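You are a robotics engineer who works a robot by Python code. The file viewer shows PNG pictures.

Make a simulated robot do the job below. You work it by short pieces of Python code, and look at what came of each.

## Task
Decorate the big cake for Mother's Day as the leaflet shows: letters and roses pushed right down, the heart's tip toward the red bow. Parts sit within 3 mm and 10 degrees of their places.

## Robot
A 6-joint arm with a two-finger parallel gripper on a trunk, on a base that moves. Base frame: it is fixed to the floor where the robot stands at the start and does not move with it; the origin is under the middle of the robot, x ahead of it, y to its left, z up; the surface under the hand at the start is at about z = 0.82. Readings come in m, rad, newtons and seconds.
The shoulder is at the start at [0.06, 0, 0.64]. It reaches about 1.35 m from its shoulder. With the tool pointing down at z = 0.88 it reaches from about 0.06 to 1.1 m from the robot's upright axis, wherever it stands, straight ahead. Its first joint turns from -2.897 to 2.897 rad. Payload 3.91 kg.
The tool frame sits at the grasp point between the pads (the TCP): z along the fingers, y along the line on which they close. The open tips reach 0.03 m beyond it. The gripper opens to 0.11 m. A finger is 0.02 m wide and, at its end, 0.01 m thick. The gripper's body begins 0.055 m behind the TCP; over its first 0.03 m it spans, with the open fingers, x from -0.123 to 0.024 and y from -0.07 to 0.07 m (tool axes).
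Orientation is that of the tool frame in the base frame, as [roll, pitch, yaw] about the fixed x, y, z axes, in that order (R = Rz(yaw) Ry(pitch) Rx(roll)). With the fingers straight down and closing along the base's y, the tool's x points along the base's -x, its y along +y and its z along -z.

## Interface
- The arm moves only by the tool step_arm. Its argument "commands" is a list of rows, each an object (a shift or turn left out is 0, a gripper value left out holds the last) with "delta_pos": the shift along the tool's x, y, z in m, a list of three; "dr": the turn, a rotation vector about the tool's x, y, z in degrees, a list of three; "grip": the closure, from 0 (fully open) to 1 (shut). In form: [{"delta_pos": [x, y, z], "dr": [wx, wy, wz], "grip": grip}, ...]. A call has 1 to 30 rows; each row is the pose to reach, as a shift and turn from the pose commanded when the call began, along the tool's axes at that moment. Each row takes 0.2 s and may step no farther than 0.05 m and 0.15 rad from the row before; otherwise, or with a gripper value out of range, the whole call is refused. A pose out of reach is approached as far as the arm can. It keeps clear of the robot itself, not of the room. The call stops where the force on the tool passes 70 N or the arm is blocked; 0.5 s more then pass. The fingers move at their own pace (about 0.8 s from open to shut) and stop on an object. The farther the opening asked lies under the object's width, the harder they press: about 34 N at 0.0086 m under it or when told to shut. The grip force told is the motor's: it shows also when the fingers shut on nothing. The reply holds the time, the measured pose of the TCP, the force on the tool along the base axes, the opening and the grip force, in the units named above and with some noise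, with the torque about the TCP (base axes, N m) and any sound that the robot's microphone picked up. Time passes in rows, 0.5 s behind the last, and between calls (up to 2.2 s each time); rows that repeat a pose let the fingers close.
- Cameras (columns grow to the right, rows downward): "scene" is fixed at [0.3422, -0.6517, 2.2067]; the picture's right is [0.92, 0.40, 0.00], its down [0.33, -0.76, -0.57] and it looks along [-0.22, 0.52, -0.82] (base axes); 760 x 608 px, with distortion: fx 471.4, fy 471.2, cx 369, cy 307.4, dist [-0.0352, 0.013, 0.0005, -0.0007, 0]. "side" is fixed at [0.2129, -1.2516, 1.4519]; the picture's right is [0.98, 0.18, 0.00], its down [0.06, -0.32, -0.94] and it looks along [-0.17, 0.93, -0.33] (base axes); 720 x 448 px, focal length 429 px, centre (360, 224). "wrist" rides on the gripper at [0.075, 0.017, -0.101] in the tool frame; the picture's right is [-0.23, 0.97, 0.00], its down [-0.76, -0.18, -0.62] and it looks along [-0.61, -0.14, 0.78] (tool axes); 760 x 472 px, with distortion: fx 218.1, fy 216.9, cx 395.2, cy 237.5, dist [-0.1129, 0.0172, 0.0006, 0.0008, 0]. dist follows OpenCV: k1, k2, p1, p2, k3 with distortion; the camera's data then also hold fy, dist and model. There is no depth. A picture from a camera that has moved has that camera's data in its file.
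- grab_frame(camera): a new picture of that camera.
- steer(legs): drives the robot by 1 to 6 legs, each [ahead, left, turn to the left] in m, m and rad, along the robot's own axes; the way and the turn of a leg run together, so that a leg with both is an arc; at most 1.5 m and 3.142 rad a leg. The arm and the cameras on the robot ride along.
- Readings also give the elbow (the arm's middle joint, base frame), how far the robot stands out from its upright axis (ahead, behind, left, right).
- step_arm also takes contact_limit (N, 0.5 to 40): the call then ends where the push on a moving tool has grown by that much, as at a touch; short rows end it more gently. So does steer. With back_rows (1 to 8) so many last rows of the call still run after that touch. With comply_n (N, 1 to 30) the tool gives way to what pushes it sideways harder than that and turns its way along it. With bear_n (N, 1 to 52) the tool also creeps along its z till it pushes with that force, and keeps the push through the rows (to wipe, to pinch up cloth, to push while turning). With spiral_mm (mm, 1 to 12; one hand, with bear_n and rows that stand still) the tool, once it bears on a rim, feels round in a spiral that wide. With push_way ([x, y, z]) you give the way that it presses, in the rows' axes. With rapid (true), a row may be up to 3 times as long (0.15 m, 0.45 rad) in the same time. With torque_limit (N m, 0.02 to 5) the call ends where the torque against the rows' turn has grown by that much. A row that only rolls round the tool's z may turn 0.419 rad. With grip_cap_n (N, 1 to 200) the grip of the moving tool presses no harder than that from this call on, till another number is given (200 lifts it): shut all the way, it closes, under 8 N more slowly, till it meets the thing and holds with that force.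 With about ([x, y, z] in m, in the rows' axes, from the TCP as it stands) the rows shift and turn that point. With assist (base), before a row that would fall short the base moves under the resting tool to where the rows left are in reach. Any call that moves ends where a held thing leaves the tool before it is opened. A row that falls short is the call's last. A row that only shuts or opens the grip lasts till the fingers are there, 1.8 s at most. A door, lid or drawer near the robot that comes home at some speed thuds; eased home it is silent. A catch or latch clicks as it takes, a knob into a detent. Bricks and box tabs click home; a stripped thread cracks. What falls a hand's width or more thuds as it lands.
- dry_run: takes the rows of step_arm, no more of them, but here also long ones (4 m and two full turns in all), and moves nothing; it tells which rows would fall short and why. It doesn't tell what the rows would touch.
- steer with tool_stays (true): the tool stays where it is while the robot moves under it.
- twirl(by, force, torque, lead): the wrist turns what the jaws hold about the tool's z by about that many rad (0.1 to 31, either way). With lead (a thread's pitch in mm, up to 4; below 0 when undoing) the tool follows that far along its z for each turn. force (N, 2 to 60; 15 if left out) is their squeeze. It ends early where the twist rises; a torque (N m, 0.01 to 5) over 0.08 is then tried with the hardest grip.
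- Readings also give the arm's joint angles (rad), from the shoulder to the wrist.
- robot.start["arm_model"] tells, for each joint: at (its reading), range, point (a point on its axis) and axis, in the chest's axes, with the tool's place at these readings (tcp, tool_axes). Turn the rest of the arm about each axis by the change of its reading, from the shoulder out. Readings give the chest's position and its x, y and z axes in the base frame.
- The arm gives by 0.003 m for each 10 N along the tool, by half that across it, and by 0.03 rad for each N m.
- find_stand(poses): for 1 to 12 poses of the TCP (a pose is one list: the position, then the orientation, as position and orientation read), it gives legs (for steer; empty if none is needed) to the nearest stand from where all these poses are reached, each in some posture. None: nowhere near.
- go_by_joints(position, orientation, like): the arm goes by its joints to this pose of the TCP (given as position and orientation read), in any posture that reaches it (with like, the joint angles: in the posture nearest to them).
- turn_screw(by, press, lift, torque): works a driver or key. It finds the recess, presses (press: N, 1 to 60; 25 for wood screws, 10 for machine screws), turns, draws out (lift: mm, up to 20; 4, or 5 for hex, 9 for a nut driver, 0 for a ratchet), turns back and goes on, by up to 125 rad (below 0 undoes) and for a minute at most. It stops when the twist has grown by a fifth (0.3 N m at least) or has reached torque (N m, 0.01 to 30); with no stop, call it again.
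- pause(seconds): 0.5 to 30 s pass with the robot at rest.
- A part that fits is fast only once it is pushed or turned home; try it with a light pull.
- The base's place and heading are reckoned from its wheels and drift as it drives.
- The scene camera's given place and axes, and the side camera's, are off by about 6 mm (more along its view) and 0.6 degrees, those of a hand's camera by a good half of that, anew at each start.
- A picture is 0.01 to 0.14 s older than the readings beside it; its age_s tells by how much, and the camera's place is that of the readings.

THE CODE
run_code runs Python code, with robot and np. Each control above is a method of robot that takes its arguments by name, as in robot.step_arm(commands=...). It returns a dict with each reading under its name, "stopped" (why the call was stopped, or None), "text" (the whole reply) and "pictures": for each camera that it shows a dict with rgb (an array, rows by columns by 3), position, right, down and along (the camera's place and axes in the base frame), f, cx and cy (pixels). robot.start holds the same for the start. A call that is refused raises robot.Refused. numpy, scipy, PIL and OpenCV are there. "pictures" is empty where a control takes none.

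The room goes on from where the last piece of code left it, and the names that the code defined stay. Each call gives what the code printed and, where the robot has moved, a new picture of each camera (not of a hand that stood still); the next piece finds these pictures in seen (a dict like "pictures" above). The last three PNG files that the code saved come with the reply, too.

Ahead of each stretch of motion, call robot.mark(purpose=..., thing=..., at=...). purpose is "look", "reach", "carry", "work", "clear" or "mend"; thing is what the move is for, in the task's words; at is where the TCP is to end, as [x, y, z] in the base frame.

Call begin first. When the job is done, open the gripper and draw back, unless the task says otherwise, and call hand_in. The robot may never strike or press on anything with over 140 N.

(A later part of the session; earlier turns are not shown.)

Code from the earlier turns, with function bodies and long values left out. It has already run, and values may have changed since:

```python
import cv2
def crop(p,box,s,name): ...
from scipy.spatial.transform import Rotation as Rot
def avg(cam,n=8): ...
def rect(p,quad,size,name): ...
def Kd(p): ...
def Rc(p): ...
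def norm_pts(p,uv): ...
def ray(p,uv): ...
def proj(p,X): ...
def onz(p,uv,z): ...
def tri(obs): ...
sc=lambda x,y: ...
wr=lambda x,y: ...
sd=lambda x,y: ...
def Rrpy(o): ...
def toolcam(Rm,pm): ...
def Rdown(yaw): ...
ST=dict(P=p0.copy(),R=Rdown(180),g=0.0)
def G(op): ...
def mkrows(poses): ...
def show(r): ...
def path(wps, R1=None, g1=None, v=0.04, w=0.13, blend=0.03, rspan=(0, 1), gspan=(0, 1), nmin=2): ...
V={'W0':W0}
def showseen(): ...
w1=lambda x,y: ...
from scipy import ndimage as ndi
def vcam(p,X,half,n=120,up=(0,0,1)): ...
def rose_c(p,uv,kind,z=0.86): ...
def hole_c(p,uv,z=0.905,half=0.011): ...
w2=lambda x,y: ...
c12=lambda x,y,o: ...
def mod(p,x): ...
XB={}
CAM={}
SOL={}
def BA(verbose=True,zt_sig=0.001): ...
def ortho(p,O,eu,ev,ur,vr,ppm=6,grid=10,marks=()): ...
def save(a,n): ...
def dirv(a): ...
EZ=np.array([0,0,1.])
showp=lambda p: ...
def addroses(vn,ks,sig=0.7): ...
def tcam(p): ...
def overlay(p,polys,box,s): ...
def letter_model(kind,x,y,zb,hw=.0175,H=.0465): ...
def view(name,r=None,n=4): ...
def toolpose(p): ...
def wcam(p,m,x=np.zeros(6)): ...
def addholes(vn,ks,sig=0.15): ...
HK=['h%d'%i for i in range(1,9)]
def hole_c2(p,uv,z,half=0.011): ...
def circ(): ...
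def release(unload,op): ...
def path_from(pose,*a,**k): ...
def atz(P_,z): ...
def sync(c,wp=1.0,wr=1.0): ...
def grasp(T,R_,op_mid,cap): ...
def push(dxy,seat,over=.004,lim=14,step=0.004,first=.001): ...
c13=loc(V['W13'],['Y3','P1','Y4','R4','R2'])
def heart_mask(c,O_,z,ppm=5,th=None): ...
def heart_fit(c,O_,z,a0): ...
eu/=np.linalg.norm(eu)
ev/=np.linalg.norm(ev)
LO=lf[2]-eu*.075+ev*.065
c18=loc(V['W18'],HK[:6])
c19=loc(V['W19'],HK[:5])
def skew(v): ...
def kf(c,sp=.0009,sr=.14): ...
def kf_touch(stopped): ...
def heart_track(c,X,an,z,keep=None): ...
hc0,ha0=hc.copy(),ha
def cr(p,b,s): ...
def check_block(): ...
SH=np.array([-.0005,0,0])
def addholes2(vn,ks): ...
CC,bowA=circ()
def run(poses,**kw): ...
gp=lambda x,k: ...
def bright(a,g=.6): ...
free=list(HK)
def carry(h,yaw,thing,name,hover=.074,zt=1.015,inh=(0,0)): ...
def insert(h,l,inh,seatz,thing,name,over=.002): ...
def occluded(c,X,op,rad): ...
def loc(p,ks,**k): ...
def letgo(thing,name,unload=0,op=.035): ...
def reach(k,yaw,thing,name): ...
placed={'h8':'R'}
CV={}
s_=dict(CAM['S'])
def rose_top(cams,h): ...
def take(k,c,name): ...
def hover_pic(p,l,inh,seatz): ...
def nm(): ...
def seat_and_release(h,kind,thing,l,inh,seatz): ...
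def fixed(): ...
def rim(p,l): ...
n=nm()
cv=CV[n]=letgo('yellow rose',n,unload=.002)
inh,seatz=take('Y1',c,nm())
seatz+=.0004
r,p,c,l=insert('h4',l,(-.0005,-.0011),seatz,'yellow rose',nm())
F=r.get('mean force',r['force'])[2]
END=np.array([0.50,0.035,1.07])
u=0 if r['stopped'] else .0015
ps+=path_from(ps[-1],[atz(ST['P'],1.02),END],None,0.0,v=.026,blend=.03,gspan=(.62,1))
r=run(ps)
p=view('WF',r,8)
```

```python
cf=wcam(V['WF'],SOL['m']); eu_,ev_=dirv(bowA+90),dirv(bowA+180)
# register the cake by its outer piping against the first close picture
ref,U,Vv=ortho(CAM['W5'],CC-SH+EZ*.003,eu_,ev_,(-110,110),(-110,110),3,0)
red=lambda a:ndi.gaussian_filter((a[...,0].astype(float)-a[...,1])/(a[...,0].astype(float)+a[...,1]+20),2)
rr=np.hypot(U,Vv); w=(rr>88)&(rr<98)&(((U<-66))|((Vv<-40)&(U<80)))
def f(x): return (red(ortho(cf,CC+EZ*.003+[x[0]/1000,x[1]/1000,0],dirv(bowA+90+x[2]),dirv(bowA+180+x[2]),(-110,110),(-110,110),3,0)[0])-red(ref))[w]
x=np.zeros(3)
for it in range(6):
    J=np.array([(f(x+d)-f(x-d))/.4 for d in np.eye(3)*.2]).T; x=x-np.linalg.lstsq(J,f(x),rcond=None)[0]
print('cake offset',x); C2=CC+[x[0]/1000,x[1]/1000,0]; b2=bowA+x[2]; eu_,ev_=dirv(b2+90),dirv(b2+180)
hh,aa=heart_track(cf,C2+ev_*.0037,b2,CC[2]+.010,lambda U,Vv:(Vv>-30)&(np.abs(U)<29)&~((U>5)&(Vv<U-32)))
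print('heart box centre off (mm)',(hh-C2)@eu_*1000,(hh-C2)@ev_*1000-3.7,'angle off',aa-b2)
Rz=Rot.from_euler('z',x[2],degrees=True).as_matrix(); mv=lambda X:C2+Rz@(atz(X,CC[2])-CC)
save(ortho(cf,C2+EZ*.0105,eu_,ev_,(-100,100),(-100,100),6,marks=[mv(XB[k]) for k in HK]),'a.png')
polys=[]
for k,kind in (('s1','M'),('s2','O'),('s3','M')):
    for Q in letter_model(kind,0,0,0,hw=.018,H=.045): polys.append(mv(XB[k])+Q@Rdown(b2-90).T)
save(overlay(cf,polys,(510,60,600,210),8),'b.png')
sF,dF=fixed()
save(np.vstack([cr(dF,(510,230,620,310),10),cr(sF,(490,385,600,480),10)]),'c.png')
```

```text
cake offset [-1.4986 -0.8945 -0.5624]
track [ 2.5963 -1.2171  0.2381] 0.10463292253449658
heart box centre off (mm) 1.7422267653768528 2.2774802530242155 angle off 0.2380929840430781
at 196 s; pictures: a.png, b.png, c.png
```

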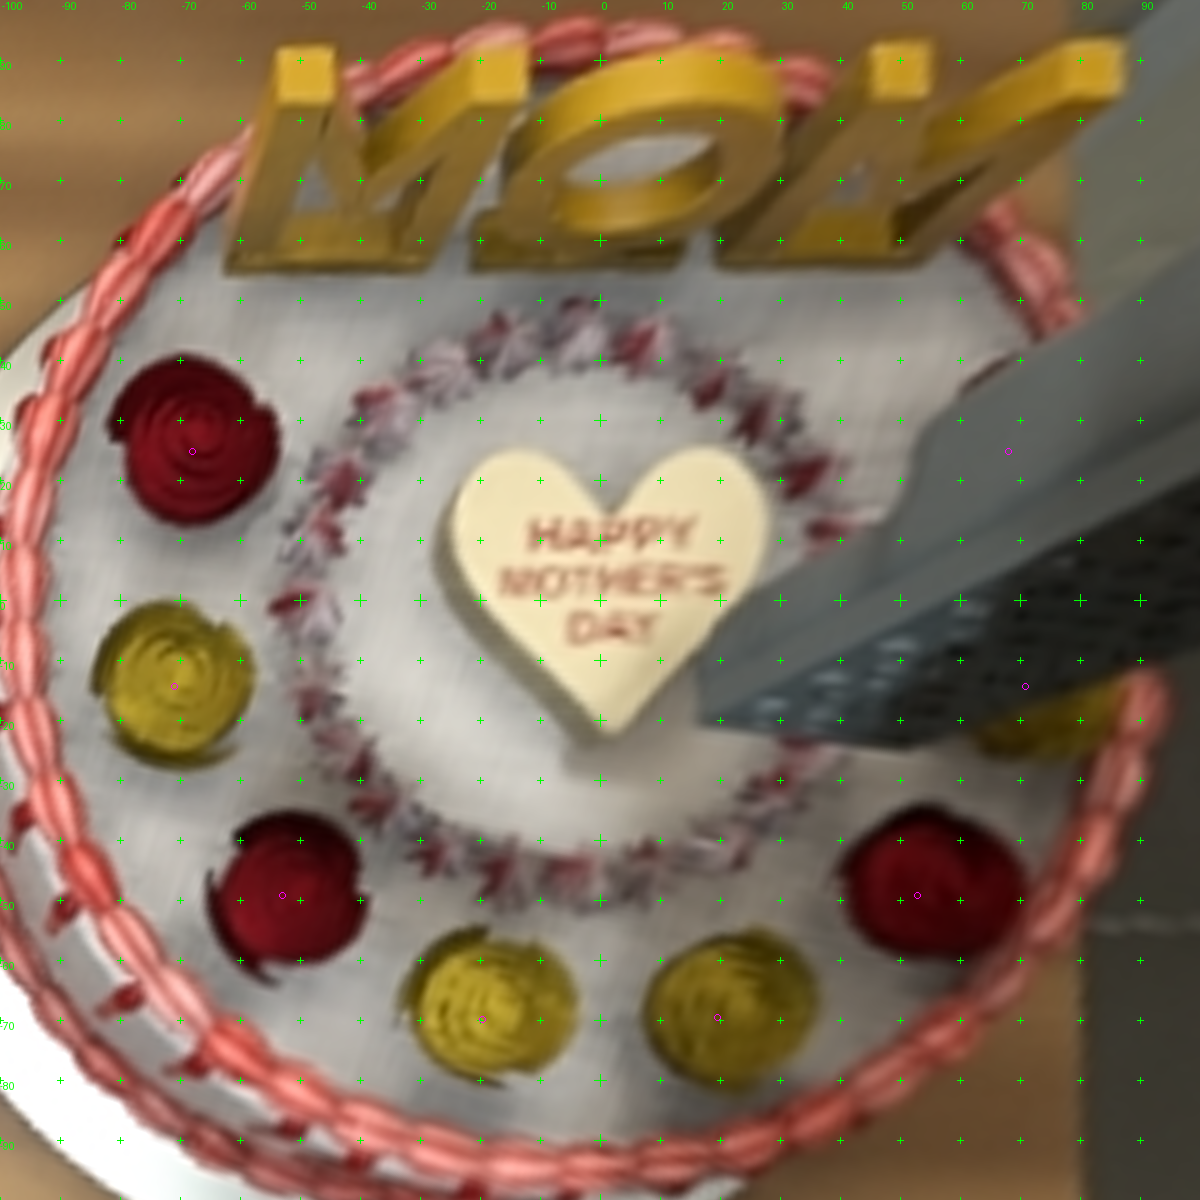

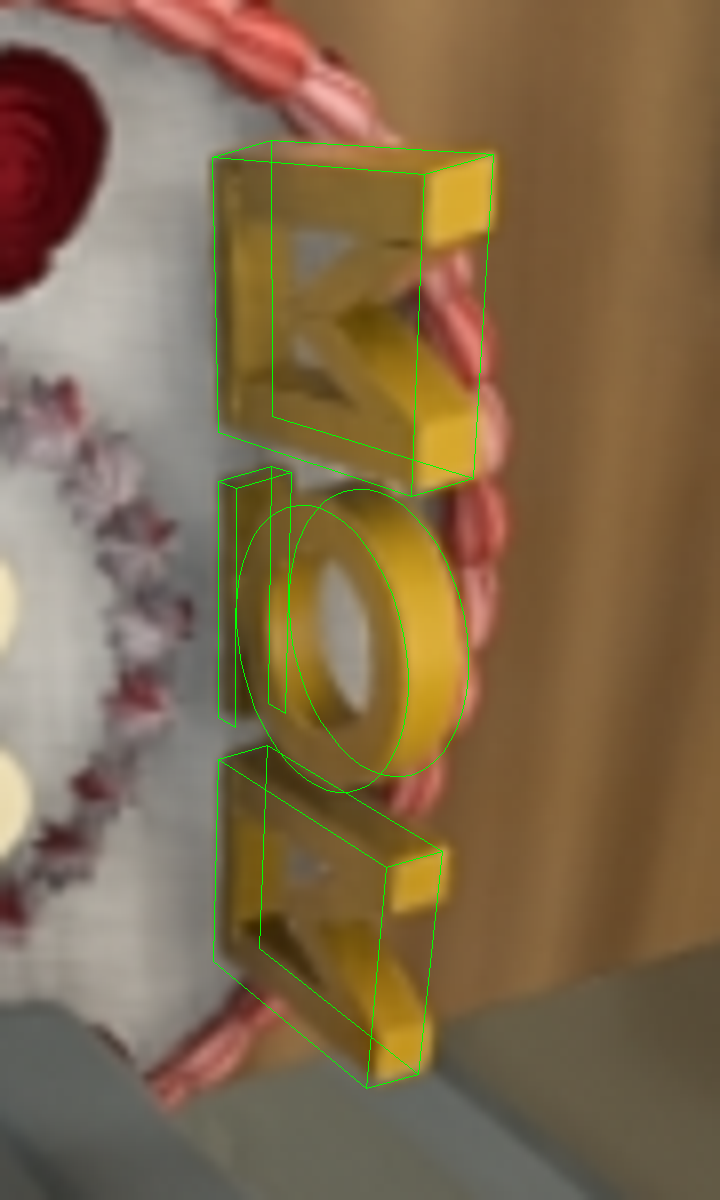

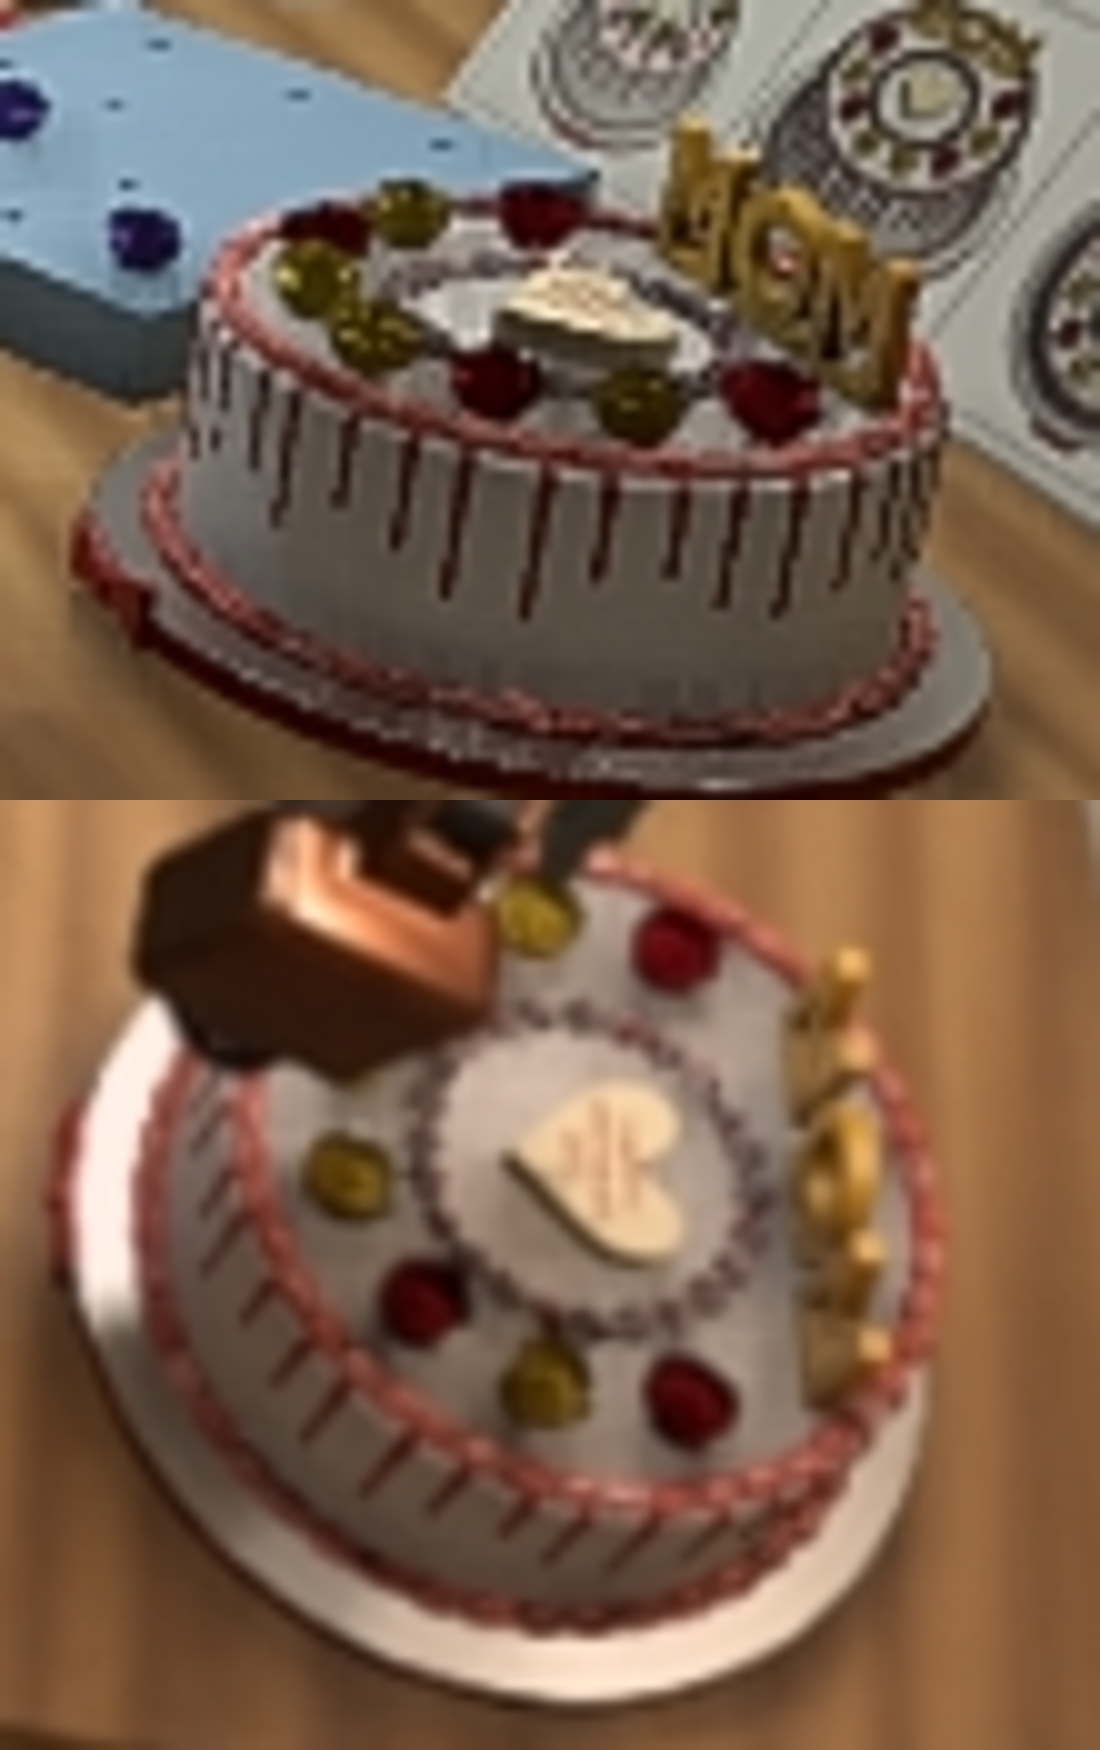

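```python
import io,contextlib
# heart top outline from the close view on the block, then edge fit in each view
m,U,Vv,a=heart_mask(c13,hc0,hc0[2]); cn=max(cv2.findContours(m.astype(np.uint8),cv2.RETR_EXTERNAL,cv2.CHAIN_APPROX_NONE)[0],key=len)[:,0]
OUT=np.c_[U[cn[:,1],cn[:,0]],Vv[cn[:,1],cn[:,0]]]@np.array([dirv(ha0+90)[:2],dirv(ha0+180)[:2]]).T
tplH,Uh,Vh=ortho(c13,hc0,dirv(ha0+90),dirv(ha0+180),(-22,22),(-17,10),5,0)
ins=np.array([cv2.pointPolygonTest(np.float32(OUT),(float(u),float(v)),True)>2.2 for u,v in zip(Uh.ravel(),Vh.ravel())]).reshape(Uh.shape)
def txt(a):
    f=a.astype(float); s=(f[...,0]-f[...,1])/(f[...,0]+f[...,1]+1)-0.3*np.log(f[...,1]+1); s=np.where(ins,s,np.percentile(s[ins],15)); s=ndi.gaussian_filter(s,4)-ndi.gaussian_filter(s,20); return (s-s[ins].mean())/s[ins].std()
tt=txt(tplH)
def heart_txt(c,C,b,z):
    eu,ev=dirv(b+90),dirv(b+180)
    f=lambda x:(txt(ortho(c,atz(C+eu*x[0]/1000+ev*(x[1]+3.7)/1000,z),dirv(b+90+x[2]),dirv(b+180+x[2]),(-22,22),(-17,10),5,0)[0])-tt)[ins]
    x=min(([u,v,0] for u in np.arange(-2,4.1,1) for v in np.arange(-2,4.1,1)),key=lambda x:np.mean(f(x)**2)); x=np.array(x,float)
    for it in range(8):
        J=np.array([(f(x+d)-f(x-d))/.4 for d in np.eye(3)*.2]).T; x=x-np.linalg.lstsq(J,f(x),rcond=None)[0]
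    return x,np.sqrt(np.mean(f(x)**2))
print(OUT.min(0),OUT.max(0))
HV={}
for n in V:
    if n[0]=='W' and n[1:].isdigit() and int(n[1:])>=27 and V[n]['cmd']['P'][1]<.12 and V[n]['cmd']['P'][2]>.97:
        with contextlib.redirect_stdout(io.StringIO()) as so: cc=loc(V[n],HK)
        if occluded(cc,CC+EZ*.01,V[n]['r']['opening'],.02): continue
        x,e=heart_txt(cc,CC,bowA,CC[2]+.010); HV[n]=(cc,x); print(n,V[n]['r']['clock'],so.getvalue().split('loc')[0].strip(),np.round(x,2),round(e,2))
print('final, cake unshifted',heart_txt(cf,CC,bowA,CC[2]+.010),'registered',heart_txt(cf,C2,b2,CC[2]+.010))
```

```text
[-26.4576 -27.2807] [26.4234 20.0288]
W27 69.0 h1 h4 h5 h8 [1.18 0.8  0.14] 0.26
W32 78.8 h1 h2 h3 h4 [0.99 0.51 0.35] 0.16
W34 83.8 h1 h2 h3 h4 h7 [0.96 0.64 0.55] 0.17
W37 91.9 h1 h2 [2.96 2.09 0.38] 0.19
W43 105.8 h1 h4 h5 [1.77 2.92 0.16] 0.14
W46 112.3 h1 h4 h5 [1.82 2.87 0.21] 0.14
W49 122.5 h2 h4 h5 h7 [3.03 2.38 0.36] 0.18
W51 130.0 h2 h4 h5 h6 h7 [2.98 2.42 0.12] 0.2
W59 153.9 h4 h5 [1.12 2.71 0.3 ] 0.14
W61 158.7 h4 h5 [1.47 2.8  0.32] 0.15
W64 170.6 h4 [2.52 3.33 0.38] 0.14
W66 177.2 h4 [2.59 2.05 0.25] 0.17
W69 188.0 no marks [3.85 1.79 0.09] 0.21
final, cake unshifted (array([3.31  , 1.127 , 0.2441]), np.float64(0.2796649451356753)) registered (array([2.7065, 2.8144, 0.8097]), np.float64(0.2797256115761089))
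at 196 s; pictures: none, as the robot has not moved
```

```python
eu0,ev0=dirv(bowA+90),dirv(bowA+180)
A=[];b=[];N=[]
for n,(cc,x) in HV.items():
    if n in('W69',): continue
    d=CC+EZ*.01+ev0*.0037-cc['position']; su,sv=d@eu0/-d[2],d@ev0/-d[2]; A+=[[1,0,su],[0,1,sv]]; b+=[x[0],x[1]]; N.append(n); print(n,round(su,2),round(sv,2),np.round(x[:2],2))
A=np.array(A);b=np.array(b); sol=np.linalg.lstsq(A,b,rcond=None)[0]; print(sol); print(np.round((b-A@sol).reshape(-1,2).T,2))
# scene camera: heart now against the picture at t=87 s
for q in (s_,sF):
    m,U,Vv,a=None,None,None,None
    a,U,Vv=ortho(q,CC+EZ*(.010+sol[2]/1000),eu0,ev0,(-36,36),(-36,36),5,0); f=a.astype(float); s=f[...,0]; rr=np.hypot(U,Vv)
    s=(f[...,0]-f[...,2])/(f[...,0]+f[...,2])*f[...,0]; t=(np.median(s[rr<12])+np.median(s[rr>33]))/2; lab,_=ndi.label(ndi.binary_fill_holes(s>t)); m=lab==lab[180,180]; print('scene',U[m].mean(),Vv[m].mean()-3.7,m.sum()/25)
save(np.hstack([ortho(HV[n][0],CC+EZ*(.010+sol[2]/1000),eu0,ev0,(-35,35),(-35,35),8,5) for n in ('W27','W46','W61')]),'a.png')
save(np.hstack([ortho(HV[n][0],CC,eu0,ev0,(-60,60),(-60,75),5,10) for n in ('W27','W46','W51')]),'b.png')
```

```text
W27 -0.1 -0.42 [1.18 0.8 ]
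W32 -0.27 -0.54 [0.99 0.51]
W34 -0.24 -0.51 [0.96 0.64]
W37 0.67 0.06 [2.96 2.09]
W43 0.11 0.42 [1.77 2.92]
W46 0.09 0.39 [1.82 2.87]
W49 0.64 0.23 [3.03 2.38]
W51 0.61 0.22 [2.98 2.42]
W59 -0.17 0.46 [1.12 2.71]
W61 -0.17 0.44 [1.47 2.8 ]
W64 0.31 0.51 [2.52 3.33]
W66 0.29 0.47 [2.59 2.05]
[1.6138 1.7967 2.2696]
[[-0.2  -0.01 -0.1  -0.18 -0.11 -0.01 -0.04 -0.02 -0.1   0.26  0.19  0.32]
 [-0.05 -0.07  0.01  0.14  0.18  0.19  0.05  0.13 -0.14 -0.    0.38 -0.81]]
scene 1.484958389564184 0.6519230769226292 1422.72
scene 2.2544804776191762 0.3014883538409574 1427.08
at 196 s; pictures: a.png, b.png
```

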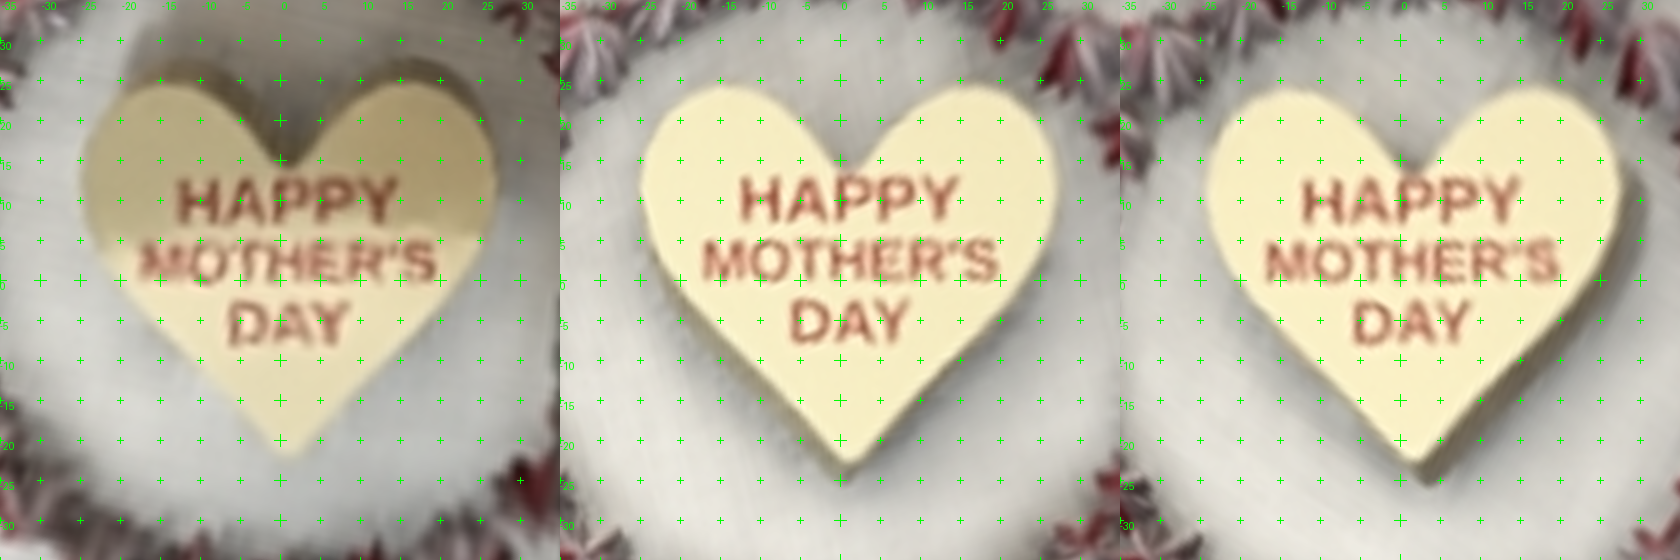

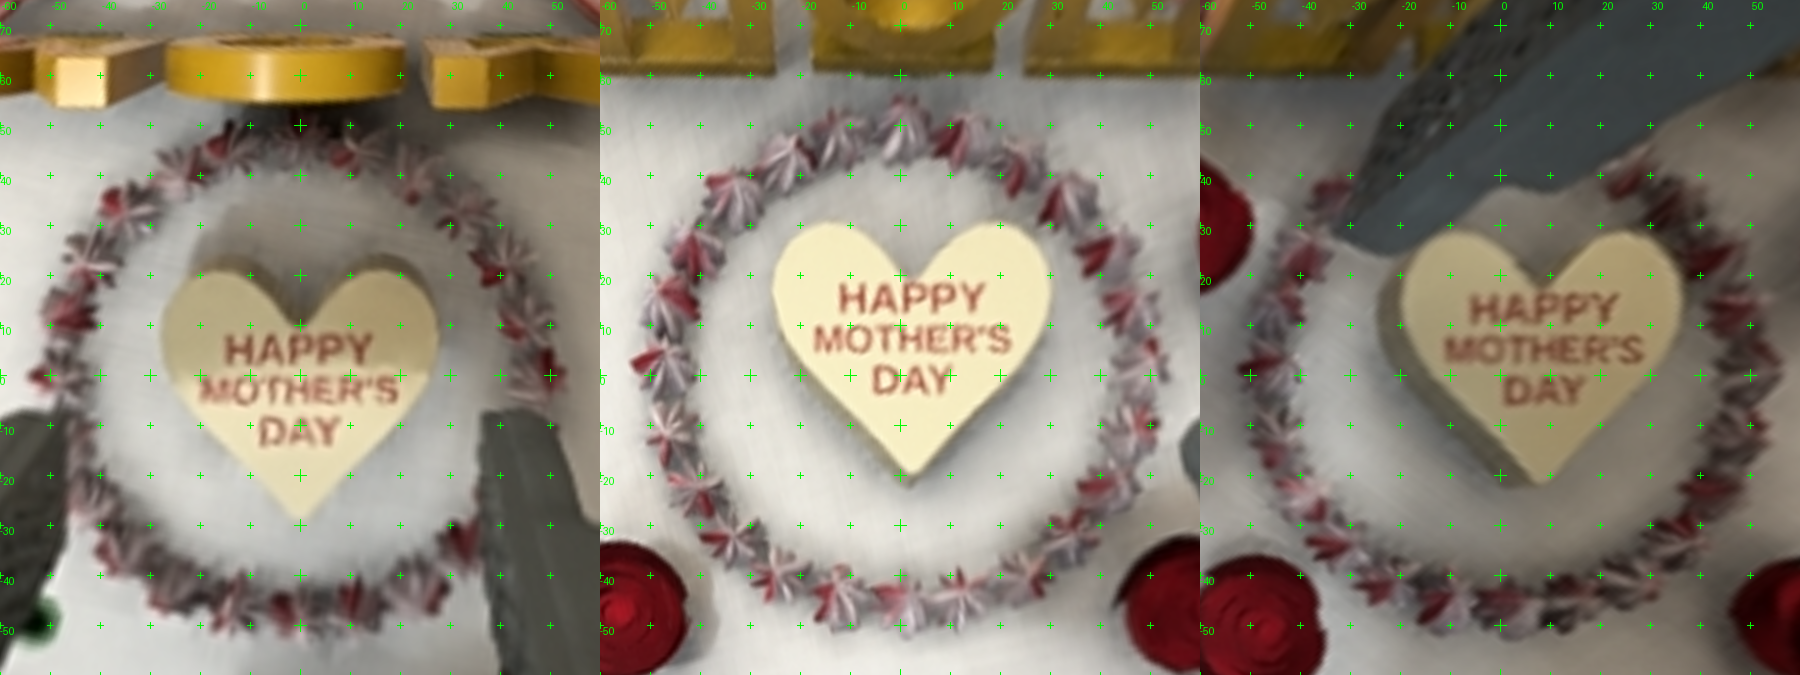

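```python
# leaflet: heart centroid against the drawn board circle and roses
for cc in (c18,c19):
    a,U,Vv=ortho(cc,LO,eu,ev,(-65,65),(-65,65),10,0); f=a.astype(float)
    def cen(s,u0,v0,R,frac=.5):
        rr=np.hypot(U-u0,Vv-v0); t=frac*np.median(s[rr<R*.35])+(1-frac)*np.median(s[(rr>R*.9)&(rr<R)]); lab,_=ndi.label(ndi.binary_fill_holes((s>t)&(rr<R))); m=lab==lab[np.unravel_index(rr.argmin(),rr.shape)]; return np.array([U[m].mean(),Vv[m].mean()]),m
    o=np.array([-1.2,0]) if cc is c18 else np.array([-.8,1.4])
    ck=np.array([[(XB[k]-CC)@eu0,(XB[k]-CC)@ev0] for k in HK])*1000; L=[]
    for q in ck:
        g=o+q*.397; rr=np.hypot(U-g[0],Vv-g[1]); s=ndi.gaussian_filter(f[...,0],6)*(rr<2.5); w=np.clip(s-.9*s.max(),0,None); L.append([(U*w).sum()/w.sum(),(Vv*w).sum()/w.sum()])
    yl=f[...,0]-f[...,2]
    for u in (-43,0,43):
        g=o+np.array([u,64])*.397; mk=(np.abs(U-g[0])<8.4)&(np.abs(Vv-g[1])<3); w=np.clip(yl-25,0,15)*mk; L.append([(U*w).sum()/w.sum(),(Vv*w).sum()/w.sum()]); ck=np.vstack([ck,[u,64]])
    M_=np.linalg.lstsq(np.c_[L,np.ones(len(L))],ck,rcond=None)[0]
    hcn,m=cen(yl,o[0],o[1]+1,14.5); Q=np.c_[U[m],Vv[m],np.ones(m.sum())]@M_
    print('leaflet heart centroid',Q.mean(0),'box',Q.min(0),Q.max(0),'res',np.abs(np.c_[L,np.ones(len(L))]@M_-ck).max().round(2))
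# real heart: outline centroid in the views where the top face is bright
def outline(cc,C,b,z):
    a,U,Vv=ortho(cc,C+EZ*z,dirv(b+90),dirv(b+180),(-33,33),(-33,33),6,0); f=a.astype(float); rr=np.hypot(U,Vv); s=f[...,1]+1.5*(f[...,1]-f[...,2])
    t=(np.percentile(s[rr<15],70)+np.median(s[(rr>31)&(rr<33)]))/2; lab,_=ndi.label(ndi.binary_fill_holes(ndi.binary_closing(s>t,iterations=2))); m=lab==lab[198,198]
    d=C-cc['position']; return np.round([U[m].mean(),Vv[m].mean(),m.sum()/36,d@eu0/-d[2],d@ev0/-d[2]],2)
for n in ('W32','W34','W43','W46','W59','W61','W64','W66'): print(n,outline(HV[n][0],CC,bowA,.0105))
print('final',outline(cf,C2,b2,.0105))
# scene camera: shift of heart and of cake since t=87 s
def shift(mask,z):
    g=lambda q,x:ndi.gaussian_filter(np.log(ortho(q,CC+EZ*z+(eu0*x[0]+ev0*x[1])/1000,eu0,ev0,(-110,110),(-110,110),2,0)[0][...,1]+5.),1.5)
    hp=lambda a:a-ndi.gaussian_filter(a,10); _,U,Vv=ortho(sF,CC,eu0,ev0,(-110,110),(-110,110),2,0); w=mask(U,Vv,np.hypot(U,Vv)); r0=hp(g(s_,[0,0])); f=lambda x:(hp(g(sF,x))-r0)[w]; x=np.zeros(2)
    for it in range(6): x=x-np.linalg.lstsq(np.array([(f(x+d)-f(x-d))/.6 for d in np.eye(2)*.3]).T,f(x),rcond=None)[0]
    return x
print('heart shift',shift(lambda U,Vv,r:r<32,.01),'rim shift',shift(lambda U,Vv,r:(r>92)&(r<104)&((U>10)|(Vv>60)),.003),'ring shift',shift(lambda U,Vv,r:(r>41)&(r<52)&((U>0)|(Vv>0)),.003))
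```

```text
leaflet heart centroid [-0.1289  2.6609] box [-25.204  -22.2827] [24.6928 21.6377] res 0.93
leaflet heart centroid [-0.1423  2.6766] box [-25.591  -22.4425] [25.0469 21.6917] res 0.95
W32 [   0.48    3.75 1598.64   -0.25   -0.53]
W34 [   0.43    3.71 1543.94   -0.23   -0.5 ]
W43 [   0.89    5.09 1484.03    0.11    0.37]
W46 [   1.07    5.12 1499.67    0.09    0.35]
W59 [   1.02    4.68 1435.06   -0.16    0.42]
W61 [   1.35    4.78 1429.78   -0.16    0.4 ]
W64 [   1.47    5.5  1510.5     0.3     0.46]
W66 [   1.41    4.17 1479.58    0.27    0.43]
final [   1.41    5.4  1431.25    0.41    0.31]
heart shift [ 0.3727 -0.8463] rim shift [-0.2569 -0.2406] ring shift [-0.3502 -0.1545]
at 196 s; pictures: none, as the robot has not moved
```

Request:
hand_in()

```text
Handed in.
```

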